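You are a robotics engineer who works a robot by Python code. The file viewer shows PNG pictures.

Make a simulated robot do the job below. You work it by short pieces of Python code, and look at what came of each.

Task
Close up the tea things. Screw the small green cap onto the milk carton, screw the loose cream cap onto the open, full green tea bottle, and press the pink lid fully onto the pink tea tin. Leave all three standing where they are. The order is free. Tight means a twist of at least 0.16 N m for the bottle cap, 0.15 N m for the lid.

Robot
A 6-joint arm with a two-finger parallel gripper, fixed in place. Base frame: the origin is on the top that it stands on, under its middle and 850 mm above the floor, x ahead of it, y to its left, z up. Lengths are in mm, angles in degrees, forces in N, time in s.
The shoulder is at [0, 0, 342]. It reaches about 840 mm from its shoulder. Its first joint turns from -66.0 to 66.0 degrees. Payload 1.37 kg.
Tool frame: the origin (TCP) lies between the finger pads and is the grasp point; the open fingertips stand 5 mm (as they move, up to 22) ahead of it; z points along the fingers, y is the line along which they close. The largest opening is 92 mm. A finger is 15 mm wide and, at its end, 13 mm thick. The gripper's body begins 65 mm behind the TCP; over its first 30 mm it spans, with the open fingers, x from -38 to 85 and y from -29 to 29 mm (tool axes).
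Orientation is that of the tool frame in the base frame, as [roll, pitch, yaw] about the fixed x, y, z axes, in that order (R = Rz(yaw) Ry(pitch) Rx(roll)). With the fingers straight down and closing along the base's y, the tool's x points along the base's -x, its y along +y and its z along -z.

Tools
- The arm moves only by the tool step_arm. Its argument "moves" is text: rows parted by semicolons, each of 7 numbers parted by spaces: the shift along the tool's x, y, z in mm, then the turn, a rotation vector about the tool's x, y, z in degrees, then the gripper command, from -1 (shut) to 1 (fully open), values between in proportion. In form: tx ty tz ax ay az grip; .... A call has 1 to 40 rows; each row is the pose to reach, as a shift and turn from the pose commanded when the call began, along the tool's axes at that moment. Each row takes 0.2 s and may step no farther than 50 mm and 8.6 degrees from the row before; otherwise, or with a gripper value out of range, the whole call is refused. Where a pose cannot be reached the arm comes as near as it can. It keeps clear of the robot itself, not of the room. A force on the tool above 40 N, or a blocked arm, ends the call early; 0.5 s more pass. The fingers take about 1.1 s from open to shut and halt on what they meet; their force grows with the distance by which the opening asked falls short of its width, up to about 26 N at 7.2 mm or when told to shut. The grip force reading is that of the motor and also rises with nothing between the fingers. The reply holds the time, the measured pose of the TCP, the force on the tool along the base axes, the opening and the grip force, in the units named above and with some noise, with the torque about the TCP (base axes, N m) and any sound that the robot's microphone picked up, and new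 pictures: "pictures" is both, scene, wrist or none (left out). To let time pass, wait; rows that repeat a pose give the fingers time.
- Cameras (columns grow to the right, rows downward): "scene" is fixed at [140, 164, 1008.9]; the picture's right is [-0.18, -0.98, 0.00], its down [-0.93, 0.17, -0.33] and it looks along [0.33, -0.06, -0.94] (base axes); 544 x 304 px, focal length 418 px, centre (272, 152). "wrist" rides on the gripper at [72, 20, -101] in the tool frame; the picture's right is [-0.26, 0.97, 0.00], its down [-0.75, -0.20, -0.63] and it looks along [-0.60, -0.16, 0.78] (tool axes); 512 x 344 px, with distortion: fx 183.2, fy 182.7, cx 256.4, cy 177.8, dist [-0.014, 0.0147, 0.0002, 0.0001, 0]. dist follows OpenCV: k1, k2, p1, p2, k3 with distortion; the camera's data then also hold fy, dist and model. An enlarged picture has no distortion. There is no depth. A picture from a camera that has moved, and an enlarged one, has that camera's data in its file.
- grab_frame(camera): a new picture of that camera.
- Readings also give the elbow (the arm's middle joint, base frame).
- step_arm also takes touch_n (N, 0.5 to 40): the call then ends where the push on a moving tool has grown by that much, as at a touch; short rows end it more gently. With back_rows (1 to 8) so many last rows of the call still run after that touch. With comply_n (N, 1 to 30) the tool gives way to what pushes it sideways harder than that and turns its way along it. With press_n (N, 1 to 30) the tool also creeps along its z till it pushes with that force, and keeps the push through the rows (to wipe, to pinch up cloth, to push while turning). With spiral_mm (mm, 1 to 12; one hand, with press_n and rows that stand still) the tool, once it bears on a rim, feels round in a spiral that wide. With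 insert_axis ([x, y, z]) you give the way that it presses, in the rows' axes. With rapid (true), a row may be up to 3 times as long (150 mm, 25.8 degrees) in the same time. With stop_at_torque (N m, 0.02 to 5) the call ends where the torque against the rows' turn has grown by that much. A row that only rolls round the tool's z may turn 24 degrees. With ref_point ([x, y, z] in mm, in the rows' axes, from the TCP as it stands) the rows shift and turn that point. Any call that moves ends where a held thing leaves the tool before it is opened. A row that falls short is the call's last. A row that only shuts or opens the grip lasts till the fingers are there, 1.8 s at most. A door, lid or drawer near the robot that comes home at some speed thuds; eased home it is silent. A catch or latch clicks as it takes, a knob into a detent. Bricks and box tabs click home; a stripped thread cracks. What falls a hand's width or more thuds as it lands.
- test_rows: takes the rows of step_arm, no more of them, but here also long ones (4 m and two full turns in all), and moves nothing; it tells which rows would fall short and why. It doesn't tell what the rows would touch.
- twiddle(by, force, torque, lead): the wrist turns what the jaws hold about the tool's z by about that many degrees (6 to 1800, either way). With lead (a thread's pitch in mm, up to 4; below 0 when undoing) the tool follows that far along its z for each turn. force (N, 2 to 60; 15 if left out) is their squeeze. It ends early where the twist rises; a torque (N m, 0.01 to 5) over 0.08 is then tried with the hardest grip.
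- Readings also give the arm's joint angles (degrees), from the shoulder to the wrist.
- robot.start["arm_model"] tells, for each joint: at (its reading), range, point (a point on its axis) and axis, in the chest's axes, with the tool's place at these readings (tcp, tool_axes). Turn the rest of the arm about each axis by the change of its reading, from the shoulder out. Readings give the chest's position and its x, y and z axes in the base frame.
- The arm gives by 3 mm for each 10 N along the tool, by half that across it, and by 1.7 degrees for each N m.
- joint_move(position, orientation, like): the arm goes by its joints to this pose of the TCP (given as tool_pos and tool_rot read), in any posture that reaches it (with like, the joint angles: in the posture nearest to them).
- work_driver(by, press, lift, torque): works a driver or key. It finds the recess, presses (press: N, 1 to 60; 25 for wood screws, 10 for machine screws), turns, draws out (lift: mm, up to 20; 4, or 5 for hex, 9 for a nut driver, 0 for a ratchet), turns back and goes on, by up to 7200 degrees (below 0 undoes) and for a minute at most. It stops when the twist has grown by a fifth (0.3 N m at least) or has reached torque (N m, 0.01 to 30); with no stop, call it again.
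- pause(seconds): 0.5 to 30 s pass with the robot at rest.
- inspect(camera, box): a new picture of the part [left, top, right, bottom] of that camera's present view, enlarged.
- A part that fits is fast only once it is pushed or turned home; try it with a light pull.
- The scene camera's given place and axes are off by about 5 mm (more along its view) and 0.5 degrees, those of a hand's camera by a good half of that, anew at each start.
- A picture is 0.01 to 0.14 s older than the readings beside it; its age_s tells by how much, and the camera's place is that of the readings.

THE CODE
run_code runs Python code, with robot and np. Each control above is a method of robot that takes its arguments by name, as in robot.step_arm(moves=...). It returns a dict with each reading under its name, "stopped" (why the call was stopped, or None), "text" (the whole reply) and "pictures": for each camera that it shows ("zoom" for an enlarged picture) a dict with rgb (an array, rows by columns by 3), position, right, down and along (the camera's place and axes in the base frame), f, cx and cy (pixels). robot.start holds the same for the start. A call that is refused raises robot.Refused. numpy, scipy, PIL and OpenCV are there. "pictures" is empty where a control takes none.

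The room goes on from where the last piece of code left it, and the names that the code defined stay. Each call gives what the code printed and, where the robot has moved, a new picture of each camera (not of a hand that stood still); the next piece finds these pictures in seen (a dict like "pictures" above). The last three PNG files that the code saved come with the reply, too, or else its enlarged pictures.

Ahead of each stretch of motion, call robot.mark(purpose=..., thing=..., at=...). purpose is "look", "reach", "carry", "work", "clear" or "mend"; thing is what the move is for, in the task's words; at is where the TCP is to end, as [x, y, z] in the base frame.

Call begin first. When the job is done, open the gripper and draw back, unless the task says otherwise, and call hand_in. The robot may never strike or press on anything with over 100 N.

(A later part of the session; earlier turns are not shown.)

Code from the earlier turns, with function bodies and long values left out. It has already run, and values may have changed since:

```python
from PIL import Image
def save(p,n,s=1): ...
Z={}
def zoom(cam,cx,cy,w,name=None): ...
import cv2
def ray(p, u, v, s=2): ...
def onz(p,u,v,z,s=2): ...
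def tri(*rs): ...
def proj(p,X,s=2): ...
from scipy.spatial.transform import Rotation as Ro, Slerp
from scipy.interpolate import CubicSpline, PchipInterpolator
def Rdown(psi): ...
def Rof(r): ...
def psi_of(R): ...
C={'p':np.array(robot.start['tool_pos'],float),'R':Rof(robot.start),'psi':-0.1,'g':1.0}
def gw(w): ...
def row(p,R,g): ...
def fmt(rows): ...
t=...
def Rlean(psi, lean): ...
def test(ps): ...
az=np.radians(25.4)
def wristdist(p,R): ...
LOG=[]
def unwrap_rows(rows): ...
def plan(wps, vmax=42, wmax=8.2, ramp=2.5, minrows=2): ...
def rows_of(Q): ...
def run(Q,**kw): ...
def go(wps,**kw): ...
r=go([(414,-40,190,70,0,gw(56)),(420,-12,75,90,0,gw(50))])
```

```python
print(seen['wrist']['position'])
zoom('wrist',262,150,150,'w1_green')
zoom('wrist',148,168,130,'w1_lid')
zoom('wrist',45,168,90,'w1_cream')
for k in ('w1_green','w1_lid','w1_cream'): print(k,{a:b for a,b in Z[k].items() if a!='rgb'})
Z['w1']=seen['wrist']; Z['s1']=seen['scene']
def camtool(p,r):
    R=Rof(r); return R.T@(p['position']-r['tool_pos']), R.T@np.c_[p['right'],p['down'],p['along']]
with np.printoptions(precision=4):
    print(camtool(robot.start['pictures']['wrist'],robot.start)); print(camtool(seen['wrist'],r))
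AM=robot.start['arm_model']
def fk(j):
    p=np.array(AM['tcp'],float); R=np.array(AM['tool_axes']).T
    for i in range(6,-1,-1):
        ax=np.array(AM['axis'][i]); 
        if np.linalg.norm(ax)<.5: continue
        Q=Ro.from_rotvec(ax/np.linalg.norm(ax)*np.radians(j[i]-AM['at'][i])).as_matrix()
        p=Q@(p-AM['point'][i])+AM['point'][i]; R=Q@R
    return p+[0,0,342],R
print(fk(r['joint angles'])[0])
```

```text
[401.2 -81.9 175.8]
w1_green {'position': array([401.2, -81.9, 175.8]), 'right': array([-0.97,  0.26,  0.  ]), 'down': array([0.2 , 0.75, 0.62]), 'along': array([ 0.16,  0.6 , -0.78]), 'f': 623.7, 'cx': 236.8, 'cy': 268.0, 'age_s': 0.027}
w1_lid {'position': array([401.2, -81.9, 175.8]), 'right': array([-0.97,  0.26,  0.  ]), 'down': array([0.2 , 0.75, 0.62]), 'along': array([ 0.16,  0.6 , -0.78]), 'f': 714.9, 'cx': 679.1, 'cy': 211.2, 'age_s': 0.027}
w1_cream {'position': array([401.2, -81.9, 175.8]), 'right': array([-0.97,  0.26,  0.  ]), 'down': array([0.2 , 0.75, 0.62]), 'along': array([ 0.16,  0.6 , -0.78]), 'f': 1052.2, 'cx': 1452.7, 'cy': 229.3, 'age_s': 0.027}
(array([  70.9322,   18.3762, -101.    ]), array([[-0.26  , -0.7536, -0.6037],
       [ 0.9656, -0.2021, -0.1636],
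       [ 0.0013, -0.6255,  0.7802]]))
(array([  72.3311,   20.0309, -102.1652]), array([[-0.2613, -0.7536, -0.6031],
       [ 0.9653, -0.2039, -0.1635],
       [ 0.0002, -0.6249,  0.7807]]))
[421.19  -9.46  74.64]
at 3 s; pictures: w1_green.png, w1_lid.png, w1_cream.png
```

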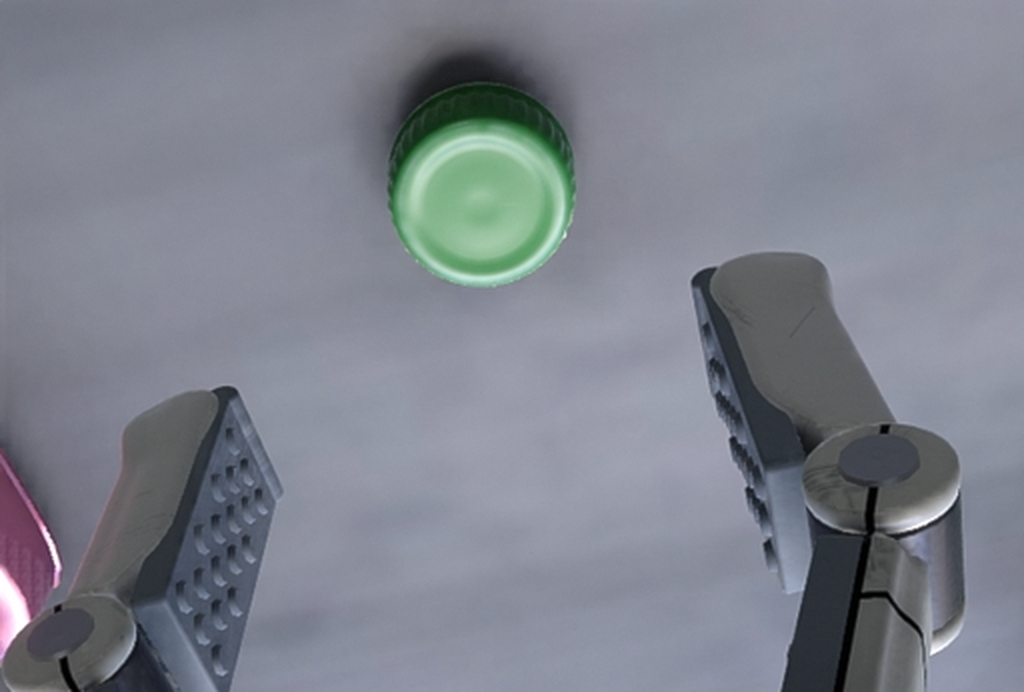

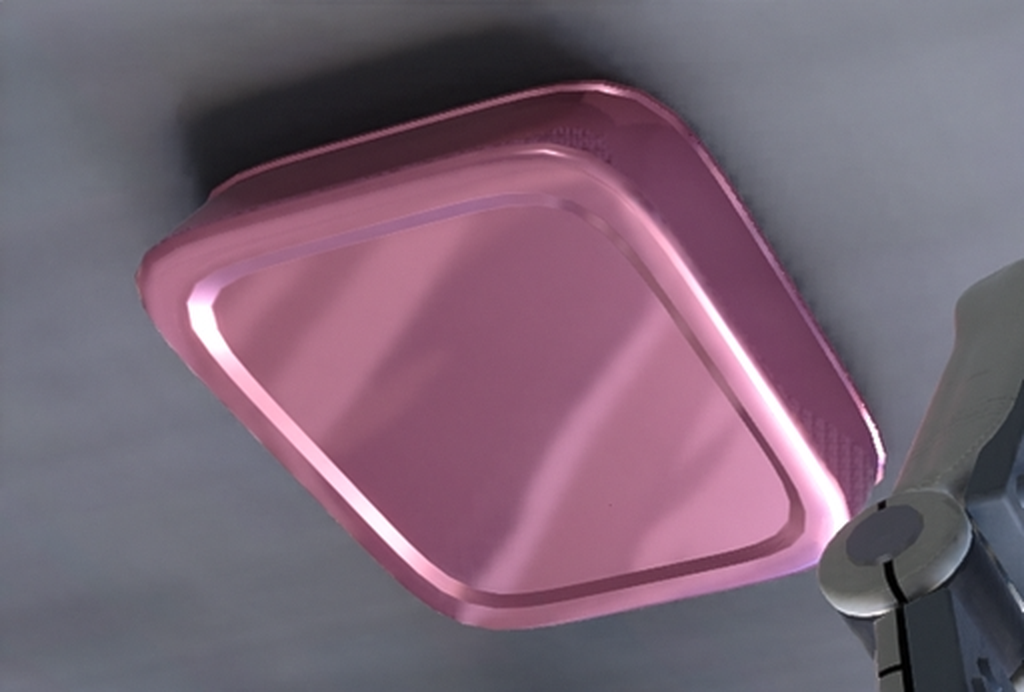

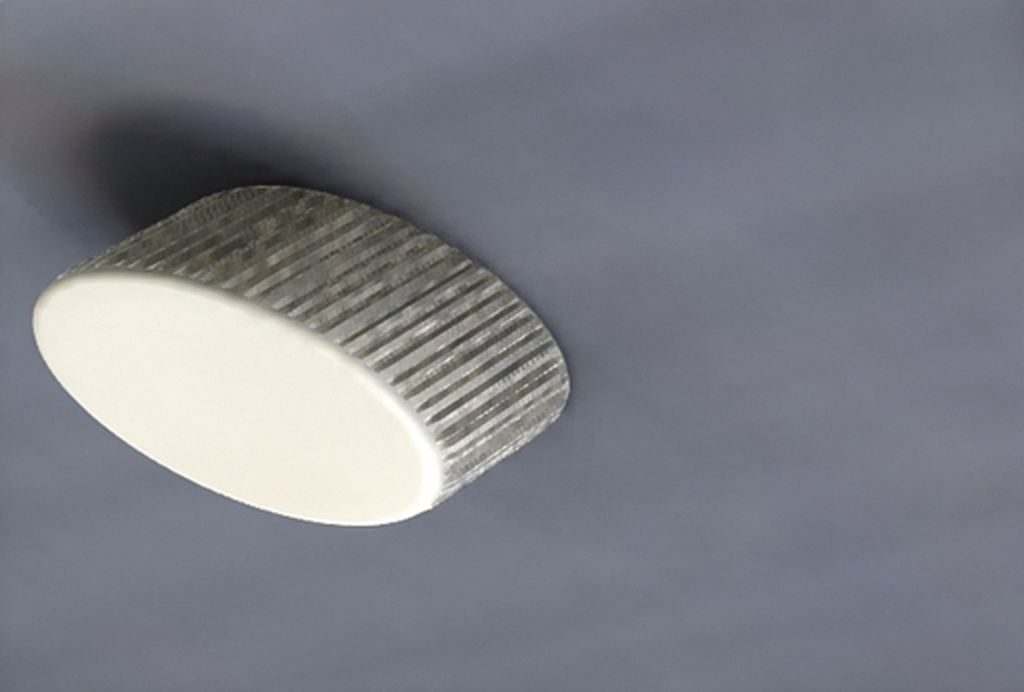

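```python
CT=np.array([72.,19.7,-101.2])
CR=np.array([[-0.2607,-0.7536,-0.6034],[0.9654,-0.203,-0.1635],[0.0007,-0.6252,0.7805]])
U,_,Vt=np.linalg.svd(CR); CR=U@Vt
def toolpose(p):
    M=np.c_[p['right'],p['down'],p['along']]; R=M@CR.T
    U,_,Vt=np.linalg.svd(R); R=U@Vt
    return np.array(p['position'])-R@CT,R
def intool(p):
    q=dict(p); q.update(position=CT,right=CR[:,0],down=CR[:,1],along=CR[:,2]); return q
def onax(p,u,v,ax,val,s=2):
    o,d=ray(p,u,v,s); return o+d*(val-o[ax])/d[ax]
T=intool(Z['w1_green'])
print('L tip near',onax(T,237,390,1,-25.15),'far',onax(T,284,494,1,-25.15),'L base near',onax(T,165,600,1,-25.15))
print('R tip near',onax(T,692,277,0,7.5),'R base near',onax(T,765,470,0,7.5),'far',onax(T,786,593,0,-7.5))
print('L tip near x=7.5',onax(T,237,390,0,7.5),onax(T,284,494,0,-7.5),onax(T,165,600,0,7.5))
print('green top',tri(ray(Z['w1_green'],483,206),ray(Z['w_lid'],459,148)))
for z in (10,12,14): print(onz(Z['w1_green'],483,206,z))
from scipy.optimize import least_squares
def circ(P):
    P=np.array(P)[:,:2]; f=lambda c: np.linalg.norm(P-c[:2],axis=1)-c[2]
    s=least_squares(f,np.r_[P.mean(0),13]); return s.x,np.abs(s.fun).max()
print('bottom',circ([onz(Z['w1_green'],u,v,0) for u,v in [(390,160),(405,122),(440,92),(483,82),(525,92),(558,120),(573,160)]]))
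for z in (8,10,12): print('top',circ([onz(Z['w1_green'],u,v,z) for u,v in [(389,200),(402,243),(440,277),(483,288),(530,277),(565,240),(577,200)]]))
print('cream bottom',circ([onz(Z['w1_cream'],u,v,0) for u,v in [(215,194),(268,185),(350,201),(450,246),(530,309),(570,380),(555,421)]]))
for z in (14,16,18): print('cream top',circ([onz(Z['w1_cream'],u,v,z) for u,v in [(33,320),(55,375),(130,447),(240,502),(360,526),(425,511)]]))
print(toolpose(Z['w1'])[0])
```

```text
L tip near [  7.18 -25.15  17.44] far [ -7.73 -25.15  17.35] L base near [  9.15 -25.15 -19.87]
R tip near [ 7.5  25.98 17.88] R base near [  7.5   27.24 -17.23] far [ -7.5   27.53 -16.24]
L tip near x=7.5 [  7.5  -24.93  16.86] [ -7.5  -25.02  17.01] [  7.5  -26.33 -17.73]
green top (array([419. , -10.8,  12.4]), [1.1, 1.1])
[418.53 -10.65  10.  ]
[418.32 -11.51  12.  ]
[418.11 -12.37  14.  ]
bottom (array([418.54, -11.08,  13.5 ]), np.float64(0.043343640331539035))
top (array([418.59, -10.21,  13.29]), np.float64(0.18913209601358005))
top (array([418.38, -11.07,  13.13]), np.float64(0.18687784078360892))
top (array([418.18, -11.92,  12.97]), np.float64(0.184623582786001))
cream bottom (array([679.27, -29.8 ,  15.55]), np.float64(0.07982835064527372))
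cream top (array([680.63, -29.4 ,  15.25]), np.float64(0.22935810417871316))
cream top (array([677.17, -30.05,  15.06]), np.float64(0.22652302237597866))
cream top (array([673.72, -30.7 ,  14.87]), np.float64(0.2236879406189587))
[420.46  -9.87  74.54]
at 3 s; pictures: none, as the robot has not moved
```

```python
def here():
    p=robot.grab_frame(camera='wrist')['pictures']['wrist']; return toolpose(p)
C['p']=toolpose(Z['w1'])[0]
r=go([(418.8,-11.1,24.2,90,0,gw(38))],vmax=25)
p,R=here(); print(p,psi_of(R),R[:,2]*57.3, fk(r['joint angles'])[0])
zoom('wrist',256,170,110,'w2')
```

```text
5 rows; cmd [418.8  -11.1   24.2   90.     0.    -0.17]
clock: 4.5
tool_pos: [419.2, -12.6, 23.2]
tool_rot: [179.9, 0.0, -89.8]
force: [0.0, -0.1, -0.2]
moment: [0.02, -0.05, 0.0]
grip_width: 39.2
gripper_force: 0.1
joint angles: [1.8, 61.5, 0.0, 106.1, 0.1, 12.5, -92.2]
elbow: [329.5, -10.0, 486.1]
joints allow a turn about the tool's z of: [260.0, -80.0]
chest position: [0.5, 0.4, 342.1]
chest axes: [[1.0, 0.0, 0.0], [0.0, 1.0, 0.0], [0.0, 0.0, 1.0]]
[419.64 -12.8   24.02] 90.10954684415964 [ -0.18  -0.02 -57.3 ] [419.23 -13.11  23.78]
at 5 s; pictures: scene, wrist, w2.png
```

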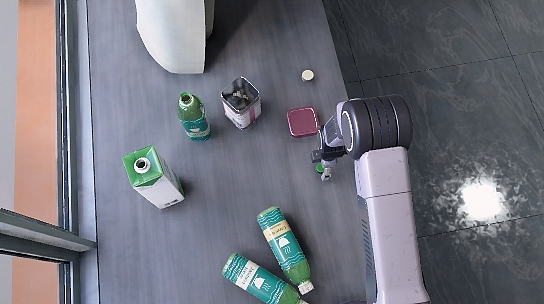

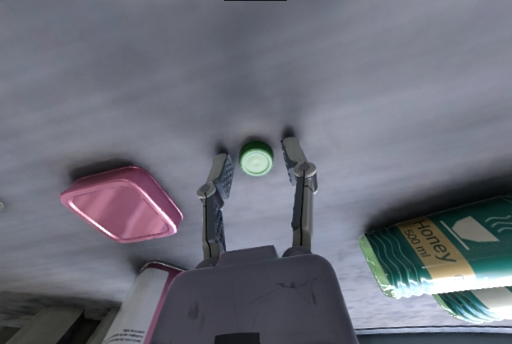

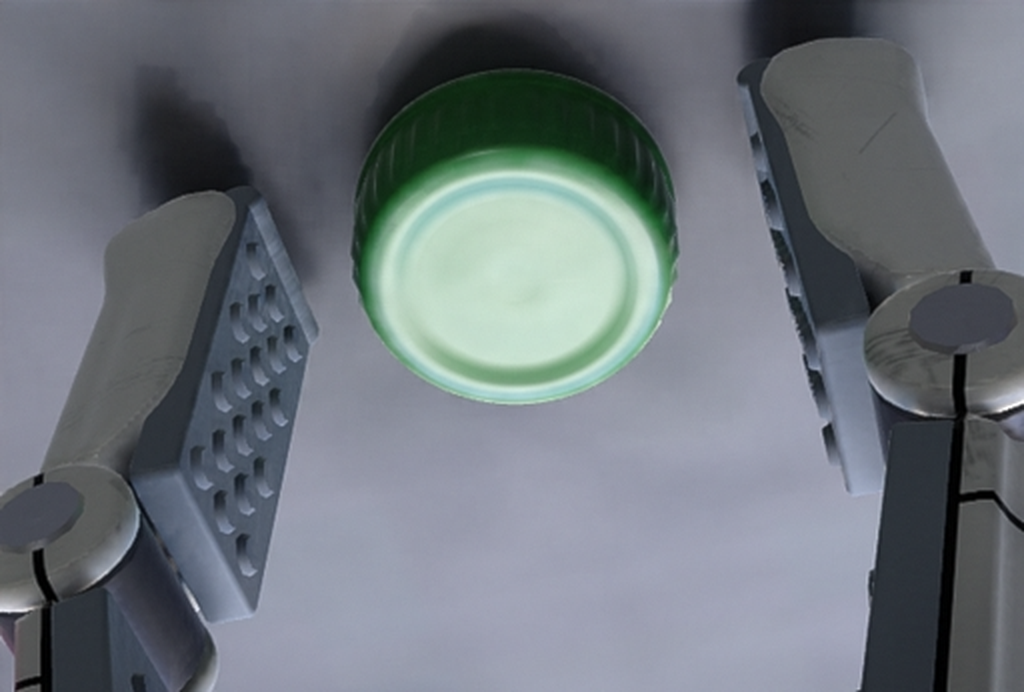

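```python
Z['w2full']=seen['wrist']
P=Z['w2']; tp,tR=toolpose(P)
c,e=circ([onz(P,u,v,0) for u,v in [(355,205),(375,143),(430,92),(517,68),(600,88),(655,143),(675,200)]]);print(c,e, tR.T@(np.r_[c[:2],0]-tp))
for z in (10,12): print('top',circ([onz(P,u,v,z) for u,v in [(353,275),(375,333),(430,384),(515,405),(600,385),(655,333),(677,270)]]))
T=intool(P)
print('L tip near',onax(T,258,190,1,-19.6),'far',onax(T,320,336,1,-19.6))
print(onax(T,258,190,0,7.5),onax(T,320,336,0,-7.5),onax(T,737,75,0,7.5))
print(tri(ray(P,517,286),ray(Z['w1_green'],483,206),ray(Z['w_lid'],459,148)))
```

```text
[420.19  -9.68  13.68] 0.1540665768406555 [-3.12 -0.62 24.01]
top (array([420.21,  -9.78,  13.08]), np.float64(0.17176764664352362))
top (array([419.86, -11.08,  12.85]), np.float64(0.16878815586322382))
L tip near [  7.45 -19.6   19.19] far [ -7.91 -19.6   19.31]
[  7.5  -19.57  19.09] [ -7.5  -19.4   18.68] [ 7.5  20.14 19.17]
(array([419.2, -10.8,  12.7]), [0.6, 1.3, 0.9])
at 5 s; pictures: none, as the robot has not moved
```

```python
W0=robot.start['pictures']['wrist']
def crop(p,box,s,name):
    im=Image.fromarray(np.asarray(p['rgb']).astype(np.uint8)).crop(box); im=im.resize((im.width*s,im.height*s),Image.BICUBIC)
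    q=dict(p); q['rgb']=np.array(im); q['f']=p['f']*s; q['fy']=p.get('fy',p['f'])*s; q['cx']=(p['cx']-box[0])*s; q['cy']=(p['cy']-box[1])*s
    if name: im.save(name+'.png'); Z[name]=q
    return q
def overlay(p,curves,name,s=2,dots=False):
    im=np.array(Image.fromarray(np.asarray(p['rgb']).astype(np.uint8)).resize((p['rgb'].shape[1]*s,p['rgb'].shape[0]*s),Image.LANCZOS))
    cols=[(255,0,0),(255,255,0),(0,255,255),(255,0,255),(0,0,255)]
    for i,X in enumerate(curves):
        uv=proj(p,X,s)
        if dots:
            for a in uv: cv2.circle(im,(int(a[0]*16),int(a[1]*16)),20,cols[i%5],-1,cv2.LINE_AA,4)
        else: cv2.polylines(im,[(uv*16).astype(np.int32)],False,cols[i%5],1,cv2.LINE_AA,4)
    Image.fromarray(im).save(name+'.png')
def pad(w,z,sg): return [[7.5,sg*w/2,z],[-7.5,sg*w/2,z],[-7.5,sg*w/2,z-37],[7.5,sg*w/2,z-37],[7.5,sg*w/2,z]]
q=crop(W0,(160,125,370,235),6,None)
overlay(intool(q),[pad(92,5,-1),pad(92,5,1)],'o1',1)
overlay(intool(Z['w2']),[pad(39.2,20.3,-1),pad(39.2,20.3,1)],'o2',2)
```

```text
at 5 s; pictures: o1.png, o2.png
```

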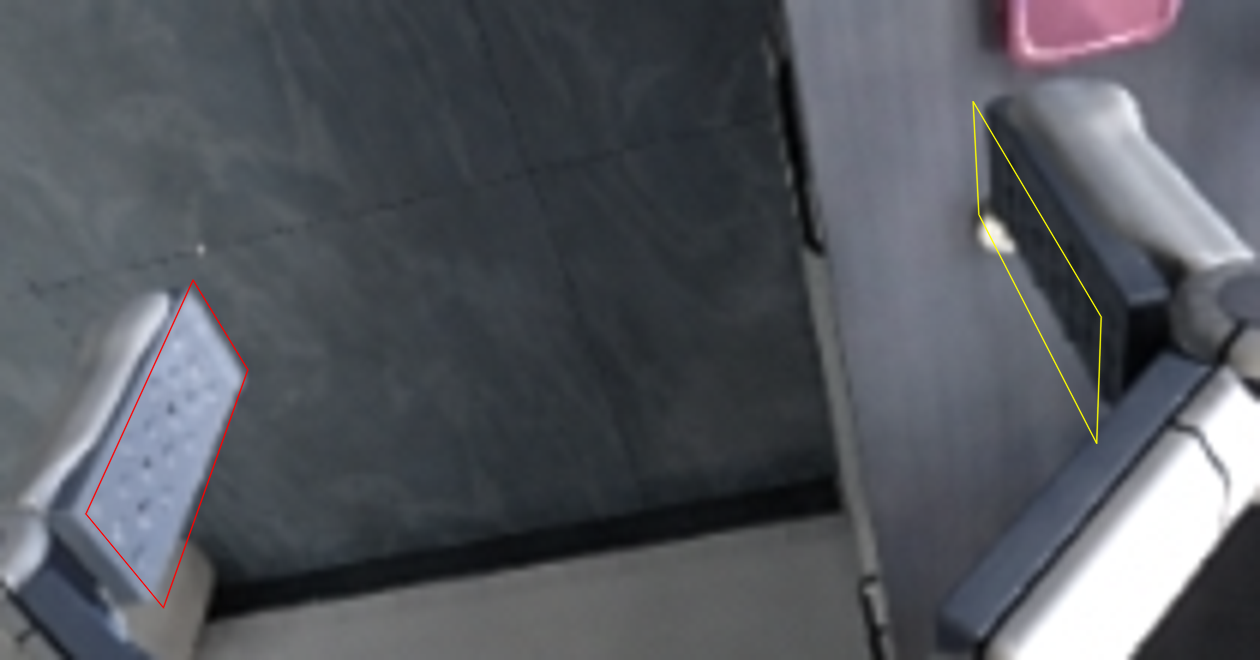

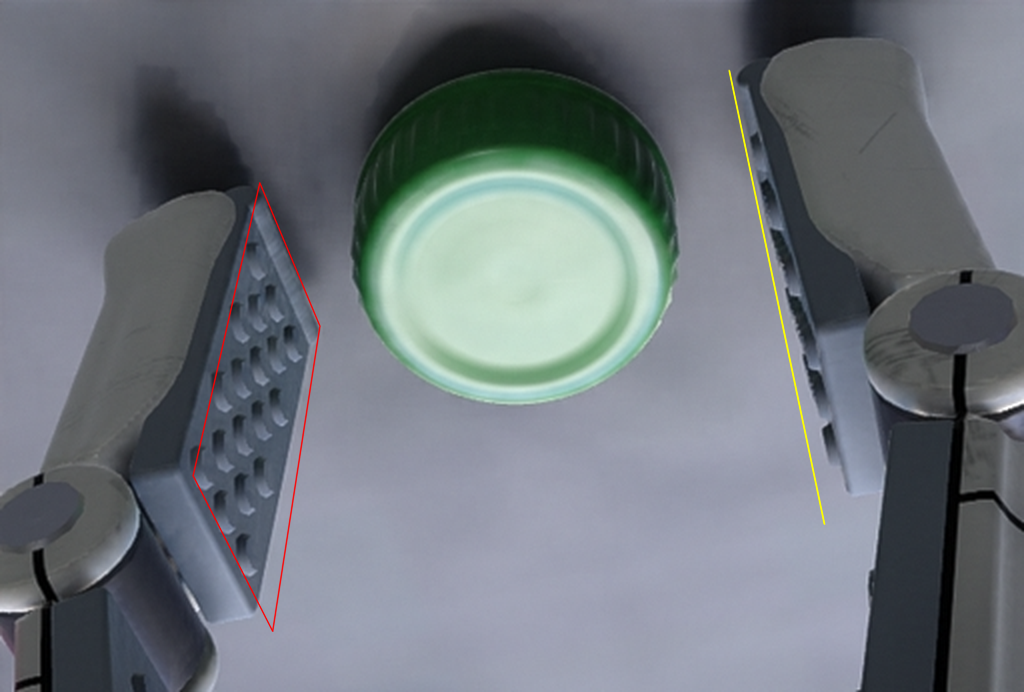

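```python
p0=C['p'].copy()
Q=np.array([[p0[0]+0.3,p0[1]+2.5,p0[2]-0.2,90,0,gw(38)],[p0[0]+0.3,p0[1]+2.5,p0[2]-0.2,90,0,-1]])
r=run(Q)
p,R=here(); print(p,psi_of(R),R[:,2]*57.3, fk(r['joint angles'])[0])
zoom('wrist',256,170,110,'w3')
```

```text
2 rows; cmd [419.1  -8.6  24.   90.    0.   -1. ]
clock: 5.4
tool_pos: [419.0, -11.2, 22.4]
tool_rot: [179.9, 0.0, -89.8]
force: [-0.9, -0.3, -0.3]
moment: [0.05, 0.0, -0.04]
grip_width: 27.2
gripper_force: 25.7
joint angles: [1.5, 61.5, 0.0, 106.1, 0.1, 12.6, -91.9]
elbow: [328.0, -9.0, 485.6]
joints allow a turn about the tool's z of: [260.0, -80.0]
chest position: [0.5, 0.4, 342.1]
chest axes: [[1.0, 0.0, 0.0], [0.0, 1.0, 0.0], [0.0, 0.0, 1.0]]
[419.98 -10.65  24.54] 90.15556945557556 [ -0.19  -0.   -57.3 ] [418.96 -10.9   23.78]
at 5 s; pictures: scene, wrist, w3.png
```

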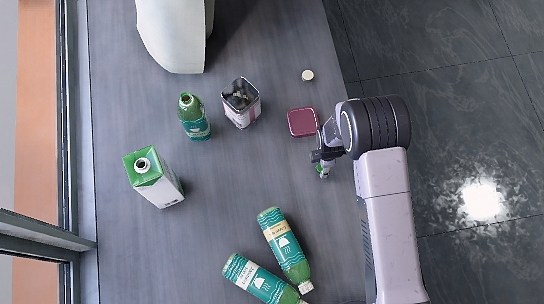

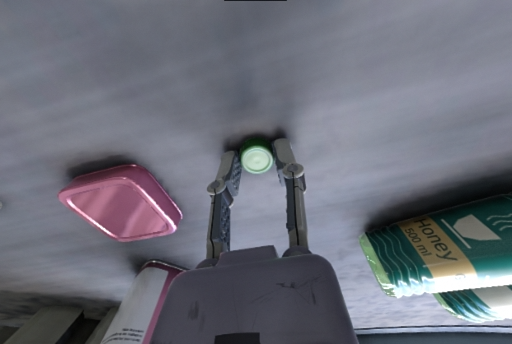

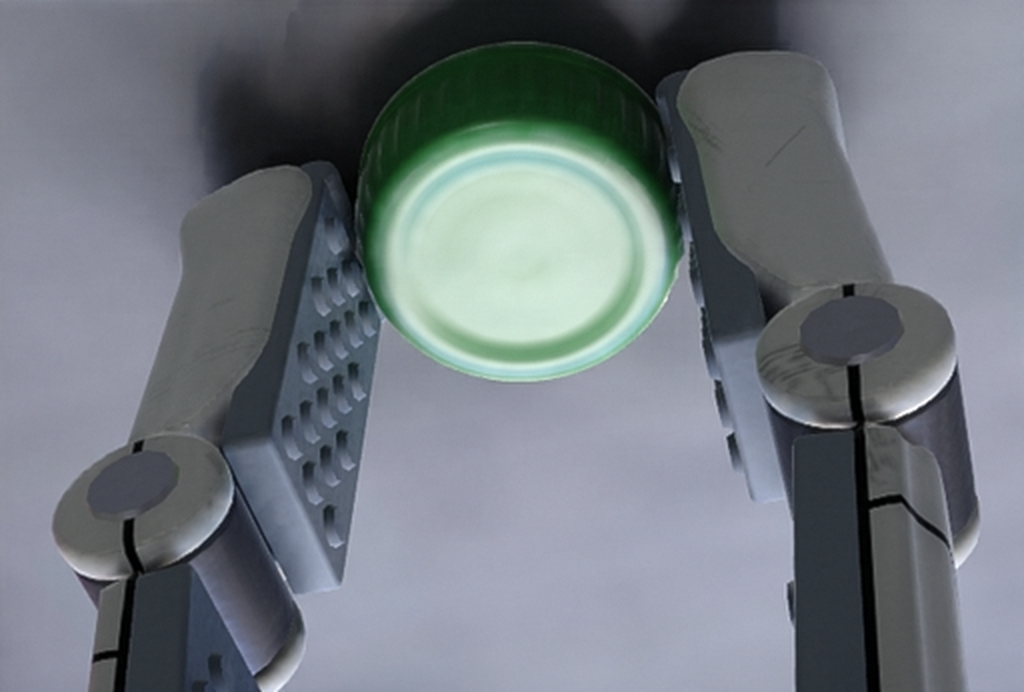

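```python
def est(r):
    p,R=here(); e=(p+np.array(r['tool_pos'])+fk(r['joint angles'])[0])/3
    print('est',e,'cam',p,'fk',fk(r['joint angles'])[0],'cmd',C['p'],'psi',round(psi_of(R),2),'zaxis',R[:,2]*57.3); return e
P=Z['w3']; T=intool(P)
print(circ([onz(T,u,v,23.6) for u,v in [(360,180),(380,117),(436,66),(523,41),(606,62),(660,116)]]))
C['p']=est(r)
robot.mark(purpose='carry',thing='small green cap',at=[432,372,250])
r=go([(420,0,90,100,0,-1),(424,170,280,160,0,-1),(428,305,300,192,0,-1)])
est(r)
```

```text
(array([-0.59,  0.51, 13.5 ]), np.float64(0.1775607969167048))
est [419.31 -10.92  23.57] cam [419.98 -10.65  24.54] fk [418.96 -10.9   23.78] cmd [419.1  -8.6  24. ] psi 90.16 zaxis [ -0.19  -0.   -57.3 ]
15 rows; cmd [428. 305. 300. 192.   0.  -1.]
clock: 8.9
tool_pos: [424.9, 304.6, 300.3]
tool_rot: [179.9, 0.1, 12.3]
force: [-0.2, 0.3, -0.9]
moment: [-0.01, 0.01, 0.03]
grip_width: 27.2
gripper_force: 26.1
joint angles: [-35.6, 41.1, 0.0, 75.4, -0.1, 63.7, -156.6]
elbow: [209.8, 150.5, 590.1]
joints allow a turn about the tool's z of: [320.0, -10.0]
chest position: [0.5, 0.4, 342.1]
chest axes: [[1.0, 0.0, 0.0], [0.0, 1.0, 0.0], [0.0, 0.0, 1.0]]
est [425.59 304.61 300.07] cam [426.05 304.83 300.15] fk [425.82 304.38 299.77] cmd [428. 305. 300.] psi -167.84 zaxis [ -0.12  -0.2  -57.3 ]
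at 9 s; pictures: scene, wrist
```

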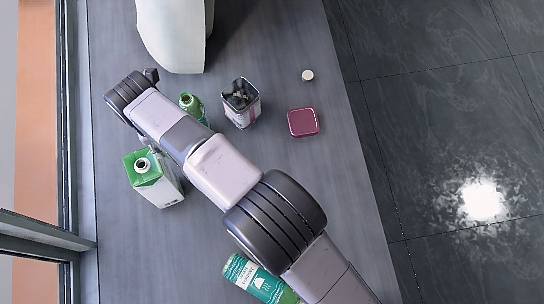

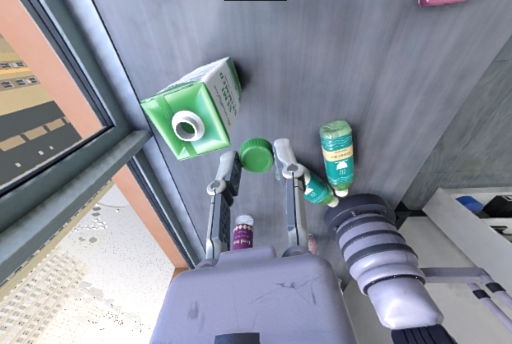

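```python
E={}
E['w4']=np.array([425.6,304.6,300.1])
zoom('wrist',192,112,150,'w4_carton')
zoom('wrist',188,125,86,'w4_neck')
zoom('wrist',256,170,110,'w4_cap')
```

```text
at 9 s; pictures: w4_carton.png, w4_neck.png, w4_cap.png
```

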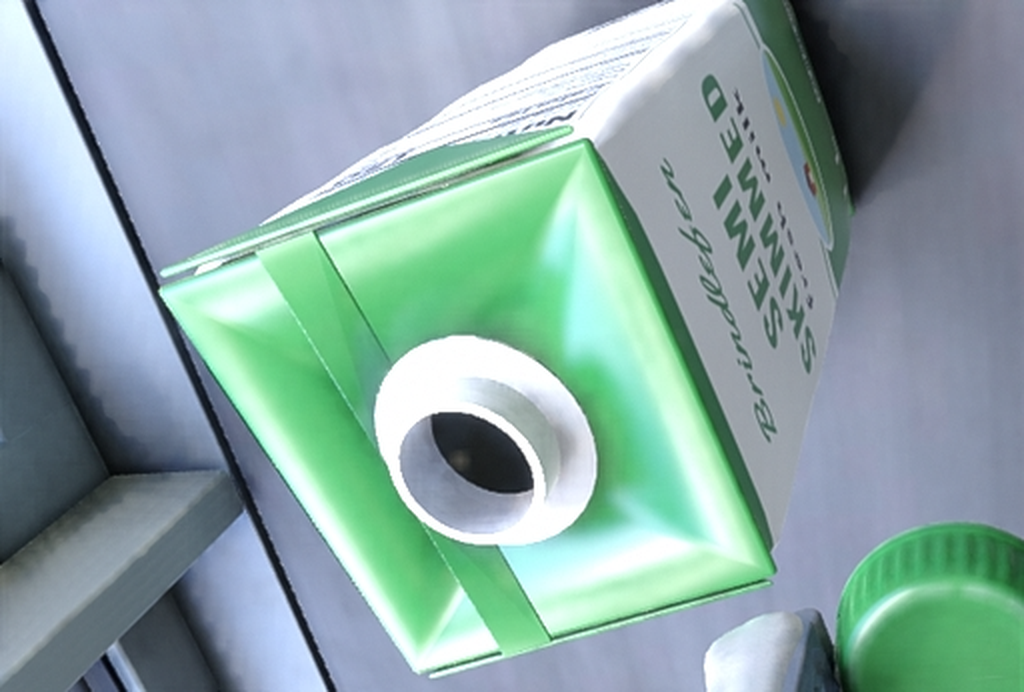

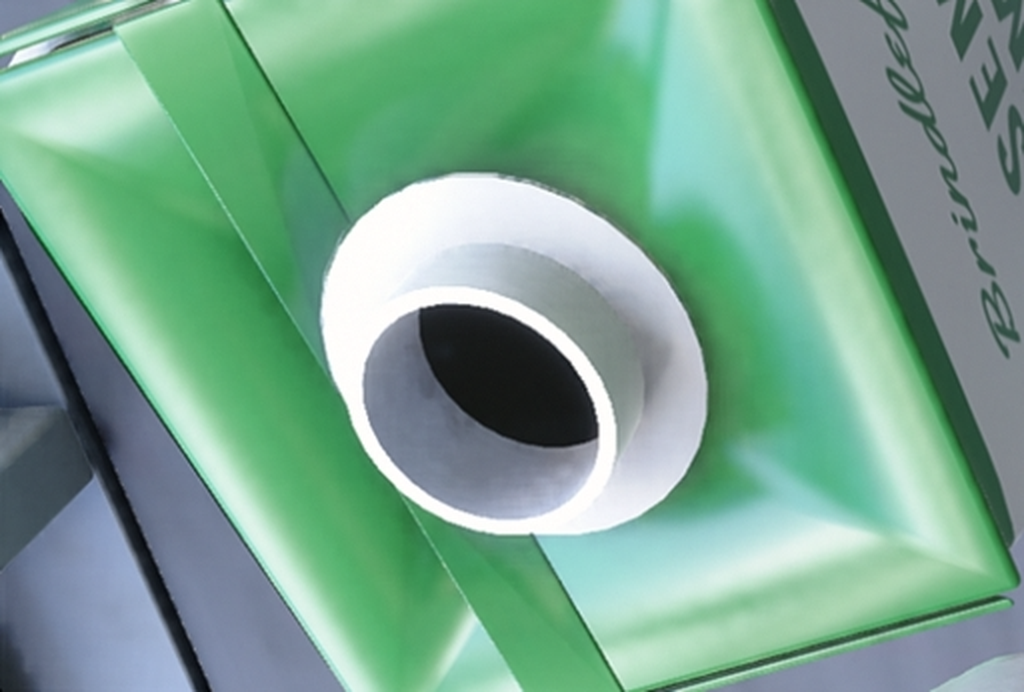

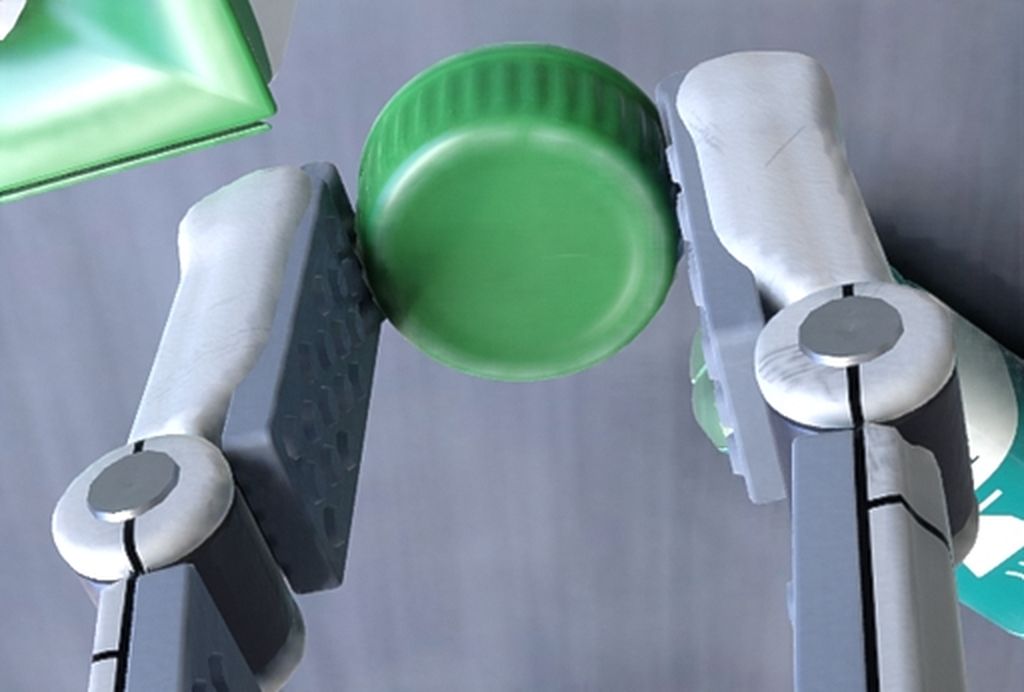

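```python
def fixpose(p,e):
    q=dict(p); t,R=toolpose(p); q['position']=np.array(e)+R@CT; return q
A=fixpose(Z['w4_carton'],E['w4']); N=fixpose(Z['w4_neck'],E['w4'])
for a,b in [((374,382),(417,673)),((630,281),(774,572)),((540,49),(589,139)),((294,148),(160,290))]:
    print(tri(ray(Z['carton'],*a),ray(A,*b)))
print('neck',tri(ray(Z['carton'],448,197),ray(N,482,411)))
print('flange',tri(ray(Z['carton'],458,212),ray(N,516,353)))
print('base',tri(ray(Z['carton'],802,477),ray(A,853,210)),onz(A,853,210,0))
inner=[(363,378),(380,334),(420,307),(470,305),(530,330),(580,382),(599,437),(583,486),(540,515),(490,519),(430,494),(382,443)]
for z in (212,216,220,224): print(z,circ([onz(N,u,v,z) for u,v in inner]))
fl=[(321,318),(340,245),(400,190),(480,173),(570,198),(660,275),(707,400),(680,483),(610,528)]
for z in (204,208,212,216): print(z,circ([onz(N,u,v,z) for u,v in fl]))
```

```text
(array([389.4, 395.4, 224. ]), [0.7, 0.7])
(array([404.2, 332.8, 222. ]), [1.0, 1.0])
(array([468.2, 348.2, 223.6]), [0.2, 0.2])
(array([452.8, 410.6, 224.5]), [0.6, 0.6])
neck (array([429.1, 371.5, 235.2]), [0.9, 0.9])
flange (array([429.1, 372.3, 223.5]), [0.7, 0.7])
base (array([405.5, 333. ,   3.6]), [0.7, 0.7]) [404.51 334.02   0.  ]
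212 (array([418.81, 382.63,  10.57]), np.float64(0.24860641119165905))
216 (array([420.54, 380.9 ,  10.34]), np.float64(0.24334918784916404))
220 (array([422.26, 379.17,  10.12]), np.float64(0.2380919645239743))
224 (array([423.99, 377.44,   9.9 ]), np.float64(0.2328347411895333))
204 (array([420.19, 381.25,  17.89]), np.float64(0.26587004031568284))
208 (array([421.81, 379.62,  17.53]), np.float64(0.26047588557174706))
212 (array([423.44, 377.99,  17.17]), np.float64(0.25508173083288455))
216 (array([425.07, 376.36,  16.8 ]), np.float64(0.24968757602794867))
at 9 s; pictures: none, as the robot has not moved
```

```python
def resync(e=None,r=None):
    p,R=here(); 
    if e is not None: C['p']=np.array(e,float)
    C['R']=R
resync(E['w4'])
r=go([(427.7,373,283,205,0,-1)],vmax=25)
E['w5']=est(r)
zoom('wrist',256,140,86,'w5')
```

```text
5 rows; cmd [427.7 373.  283.  205.    0.   -1. ]
clock: 10.3
tool_pos: [428.7, 374.5, 283.0]
tool_rot: [-179.8, 0.1, 24.8]
force: [-0.2, 0.0, -0.2]
moment: [0.01, 0.01, 0.0]
grip_width: 27.2
gripper_force: 26.2
joint angles: [-40.9, 50.2, 0.0, 60.6, 0.1, 69.3, -163.8]
elbow: [224.9, 194.3, 547.3]
joints allow a turn about the tool's z of: [330.0, 0.0]
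chest position: [0.5, 0.4, 342.1]
chest axes: [[1.0, 0.0, 0.0], [0.0, 1.0, 0.0], [0.0, 0.0, 1.0]]
est [429.36 373.07 283.05] cam [429.82 372.32 283.54] fk [429.56 372.39 282.62] cmd [427.7 373.  283. ] psi -155.38 zaxis [ -0.12   0.06 -57.3 ]
at 10 s; pictures: scene, wrist, w5.png
```

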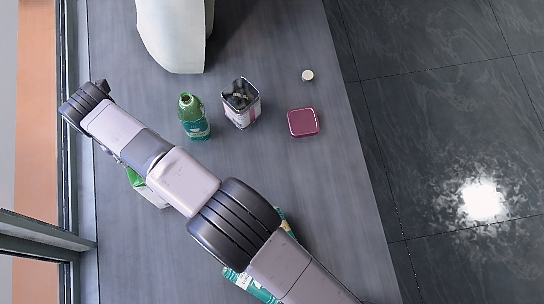

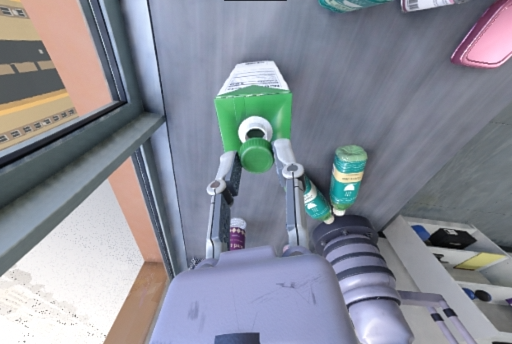

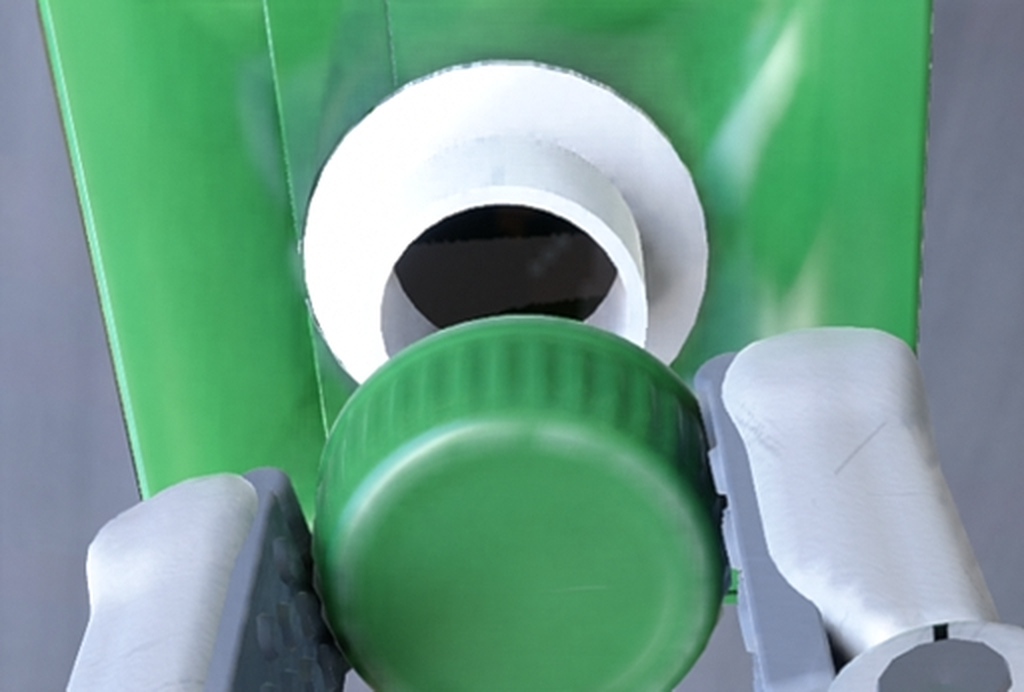

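```python
def est(r):
    p,R=here(); e=0.4*p+0.15*np.array(r['tool_pos'])+0.45*fk(r['joint angles'])[0]
    print('est',e,'cam',p,'fk',fk(r['joint angles'])[0],'cmd',C['p'],'psi',round(psi_of(R),2),'zaxis',R[:,2]*57.3); return e
E['w5']=np.array([429.55,372.65,283.05]); E['w4']=np.array([425.8,304.6,300.0])
N=fixpose(Z['w4_neck'],E['w4']); M=fixpose(Z['w5'],E['w5'])
in5=[(388,355),(380,316),(394,266),(440,220),(503,204),(565,219),(612,262),(631,312)]
fl5=[(356,382),(318,325),(303,250),(325,168),(400,90),(510,61),(610,86),(683,160),(708,250),(690,332)]
for z in (228,230,232,234,236): print(z,circ([onz(N,u,v,z) for u,v in inner])[0],circ([onz(M,u,v,z) for u,v in in5]))
for z in (216,218,220,222,224): print(z,circ([onz(N,u,v,z) for u,v in fl])[0],circ([onz(M,u,v,z) for u,v in fl5]))
print(circ([onz(M,u,v,232) for u,v in [(440,199),(503,185),(570,199),(625,250),(647,315)]]))
print([ (z,circ([onz(M,u,v,z) for u,v in [(440,153),(510,136),(570,150),(625,195),(643,260)]])[0]) for z in (220,222,224)])
zoom('wrist',256,110,150,'w5b');
```

```text
228 [425.95 375.67   9.67] (array([426.36, 372.94,   9.78]), np.float64(0.10051390238695923))
230 [426.82 374.8    9.55] (array([427.35, 373.09,   9.66]), np.float64(0.09922613383941581))
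232 [427.68 373.94   9.44] (array([428.34, 373.24,   9.53]), np.float64(0.09793836528951338))
234 [428.54 373.08   9.33] (array([429.32, 373.39,   9.41]), np.float64(0.09665059669157117))
236 [429.4  372.21   9.22] (array([430.31, 373.54,   9.28]), np.float64(0.09536282811175134))
216 [425.31 376.32  16.79] (array([425.77, 372.86,  16.84]), np.float64(0.20436695725617327))
218 [426.12 375.5   16.61] (array([426.7 , 373.  ,  16.64]), np.float64(0.201935544581211))
220 [426.93 374.69  16.43] (array([427.62, 373.14,  16.44]), np.float64(0.19950413188661642))
222 [427.75 373.87  16.25] (array([428.55, 373.28,  16.24]), np.float64(0.1970727192140096))
224 [428.56 373.06  16.07] (array([429.47, 373.42,  16.04]), np.float64(0.19464130651163458))
(array([428.45, 373.35,  10.88]), np.float64(0.11121255772988903))
[(220, array([427.45, 372.82,  10.86])), (222, array([428.37, 372.96,  10.73])), (224, array([429.3, 373.1,  10.6]))]
at 10 s; pictures: w5b.png
```

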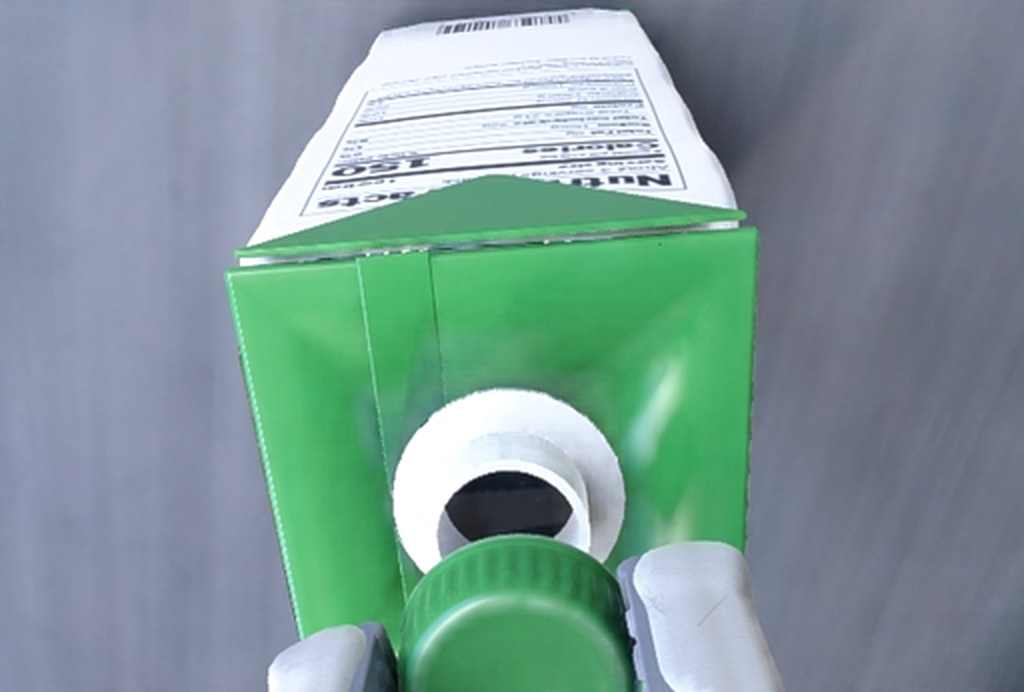

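```python
resync(E['w5']); C['psi']=204.6
r=go([(429.4,374.0,260,204.6,0,-1)],vmax=12)
E['w6']=est(r)
zoom('wrist',256,140,86,'w6')
def ring(c,rad,z,R=None):
    a=np.linspace(0,2*np.pi,73); return np.c_[c[0]+rad*np.cos(a),c[1]+rad*np.sin(a),np.full(73,z)]
overlay(fixpose(Z['w6'],E['w6']),[ring((429.1,373.35),16.1,223.5),ring((429.1,373.35),10.8,233.5),ring((429.1,373.35),10.8,223.5)],'w6',dots=True)
```

```text
4 rows; cmd [429.4 374.  260.  204.6   0.   -1. ]
clock: 11.5
tool_pos: [427.8, 374.7, 260.5]
tool_rot: [179.9, -0.4, 24.6]
force: [-0.4, 0.7, -0.4]
moment: [-0.02, -0.01, -0.01]
grip_width: 27.2
gripper_force: 25.9
joint angles: [-41.2, 51.4, 0.0, 62.9, -0.3, 65.5, -163.4]
elbow: [226.1, 197.0, 543.3]
joints allow a turn about the tool's z of: [330.0, 0.0]
chest position: [0.5, 0.4, 342.1]
chest axes: [[1.0, 0.0, 0.0], [0.0, 1.0, 0.0], [0.0, 0.0, 1.0]]
est [427.97 373.8  260.3 ] cam [427.2  373.29 260.78] fk [428.72 373.96 259.8 ] cmd [429.4 374.  260. ] psi -155.4 zaxis [  0.32   0.03 -57.3 ]
at 12 s; pictures: scene, wrist, w6.png
```

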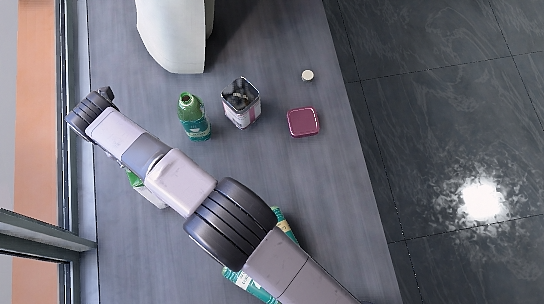

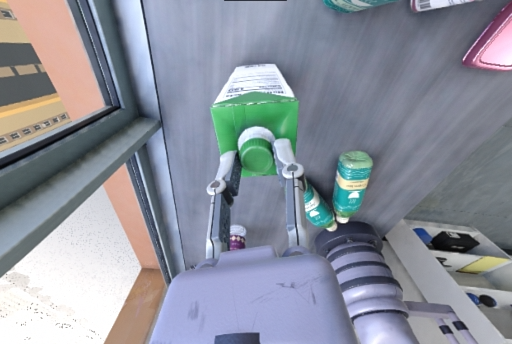

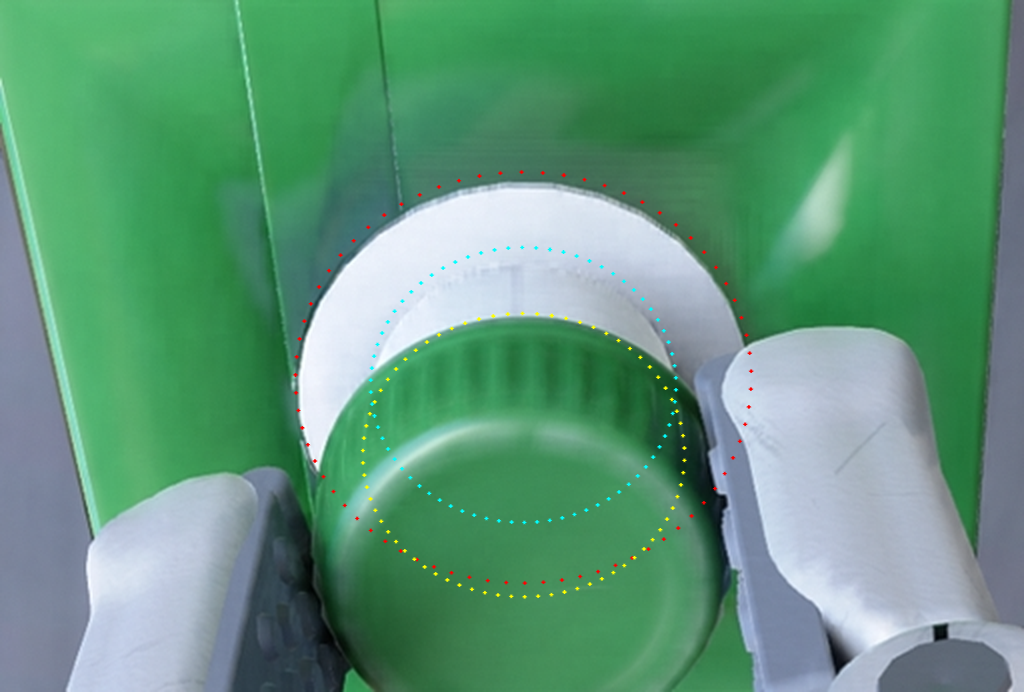

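```python
T=intool(Z['w6'])
print(circ([onz(T,u,v,36.8) for u,v in [(315,468),(298,385),(320,305),(400,214),(522,181),(620,199),(700,260),(745,342)]]))
Q=np.array([[429.9,374.2,260-1.0*i,204.6,0,-1] for i in range(1,13)])
r=run(Q,touch_n=3)
E['w7']=est(r)
zoom('wrist',256,140,86,'w7');
```

```text
(array([ 0.03,  0.72, 16.04]), np.float64(0.24341737121485707))
12 rows; cmd [429.9 374.2 248.  204.6   0.   -1. ]
clock: 13.6
tool_pos: [430.1, 375.0, 253.6]
tool_rot: [180.0, -0.3, 24.6]
force: [0.0, -0.1, 0.3]
moment: [0.04, 0.13, 0.0]
grip_width: 27.2
gripper_force: 25.9
joint angles: [-41.1, 51.9, 0.0, 63.0, -0.1, 65.0, -163.5]
elbow: [224.9, 198.3, 538.6]
joints allow a turn about the tool's z of: [330.0, 0.0]
chest position: [0.5, 0.4, 342.1]
chest axes: [[1.0, 0.0, 0.0], [0.0, 1.0, 0.0], [0.0, 0.0, 1.0]]
stopped in row 8: the force on the tool changed by as much as was asked; the commanded pose now lies on the row's line, as far along as the tool got
est [429.69 373.96 254.77] cam [429.97 373.54 255.67] fk [429.31 373.98 254.36] cmd [429.9 374.2 248. ] psi -155.45 zaxis [  0.19  -0.09 -57.3 ]
at 14 s; pictures: scene, wrist, w7.png
```

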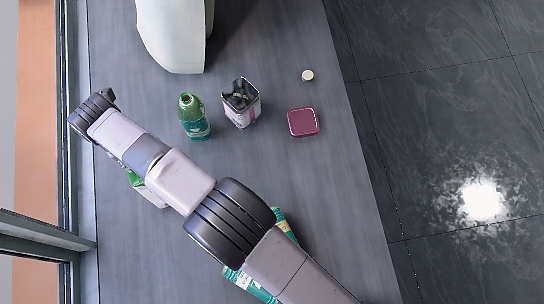

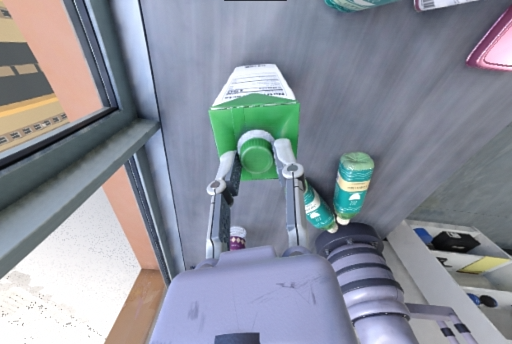

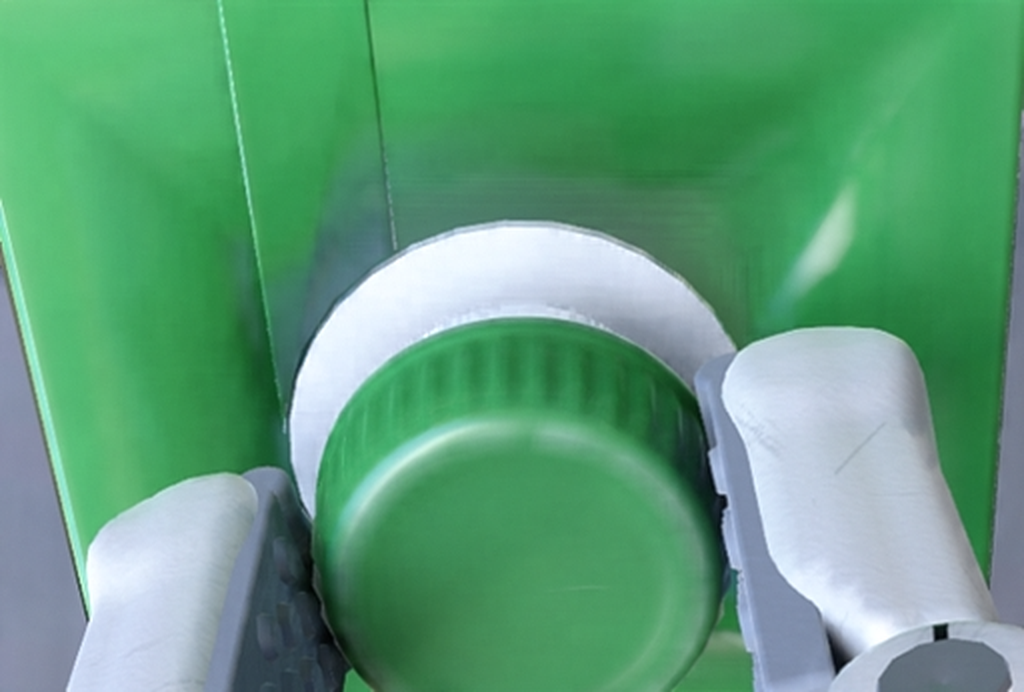

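```python
T=intool(Z['w7'])
print(circ([onz(T,u,v,31.1) for u,v in [(308,518),(288,430),(312,340),(394,255),(520,220),(620,238),(700,297),(737,348)]]))
def rolls(total,step=15,first=(4,9),still=0,g=-1,last=(9,4)):
    a=[0.]*still; x=0
    body=total-sum(first)-sum(last); n=max(1,int(np.ceil(body/step)))
    for d in list(first)+[body/n]*n+list(last): x+=d; a.append(x)
    return '; '.join('0 0 0 0 0 %.2f %.3f'%(x,g) for x in a)
robot.mark(purpose='work',thing='small green cap',at=[429.5,374,250])
r=robot.step_arm(moves=rolls(120,still=3),press_n=8,stop_at_torque=0.2); LOG.append(r); print(r['text'])
E['w8']=est(r)
zoom('wrist',256,140,130,'w8');
```

```text
(array([-0.25,  0.46, 16.14]), np.float64(0.15263918183468306))
clock: 16.8
tool_pos: [429.1, 375.1, 253.0]
tool_rot: [179.7, 0.1, -95.0]
force: [-2.8, -2.4, 8.5]
moment: [-0.1, 0.38, 0.02]
grip_width: 27.2
gripper_force: 25.7
joint angles: [-41.0, 52.1, 0.0, 62.8, 0.3, 65.2, -44.2]
elbow: [229.0, 199.0, 540.2]
joints allow a turn about the tool's z of: [210.0, -120.0]
chest position: [0.5, 0.4, 342.1]
chest axes: [[1.0, 0.0, 0.0001], [0.0, 1.0, 0.0001], [-0.0001, -0.0001, 1.0]]
est [429.49 374.05 253.  ] cam [429.96 373.38 252.65] fk [429.2  374.29 253.31] cmd [429.9 374.2 248. ] psi 84.98 zaxis [ -0.32   0.16 -57.3 ]
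at 17 s; pictures: scene, wrist, w8.png
```

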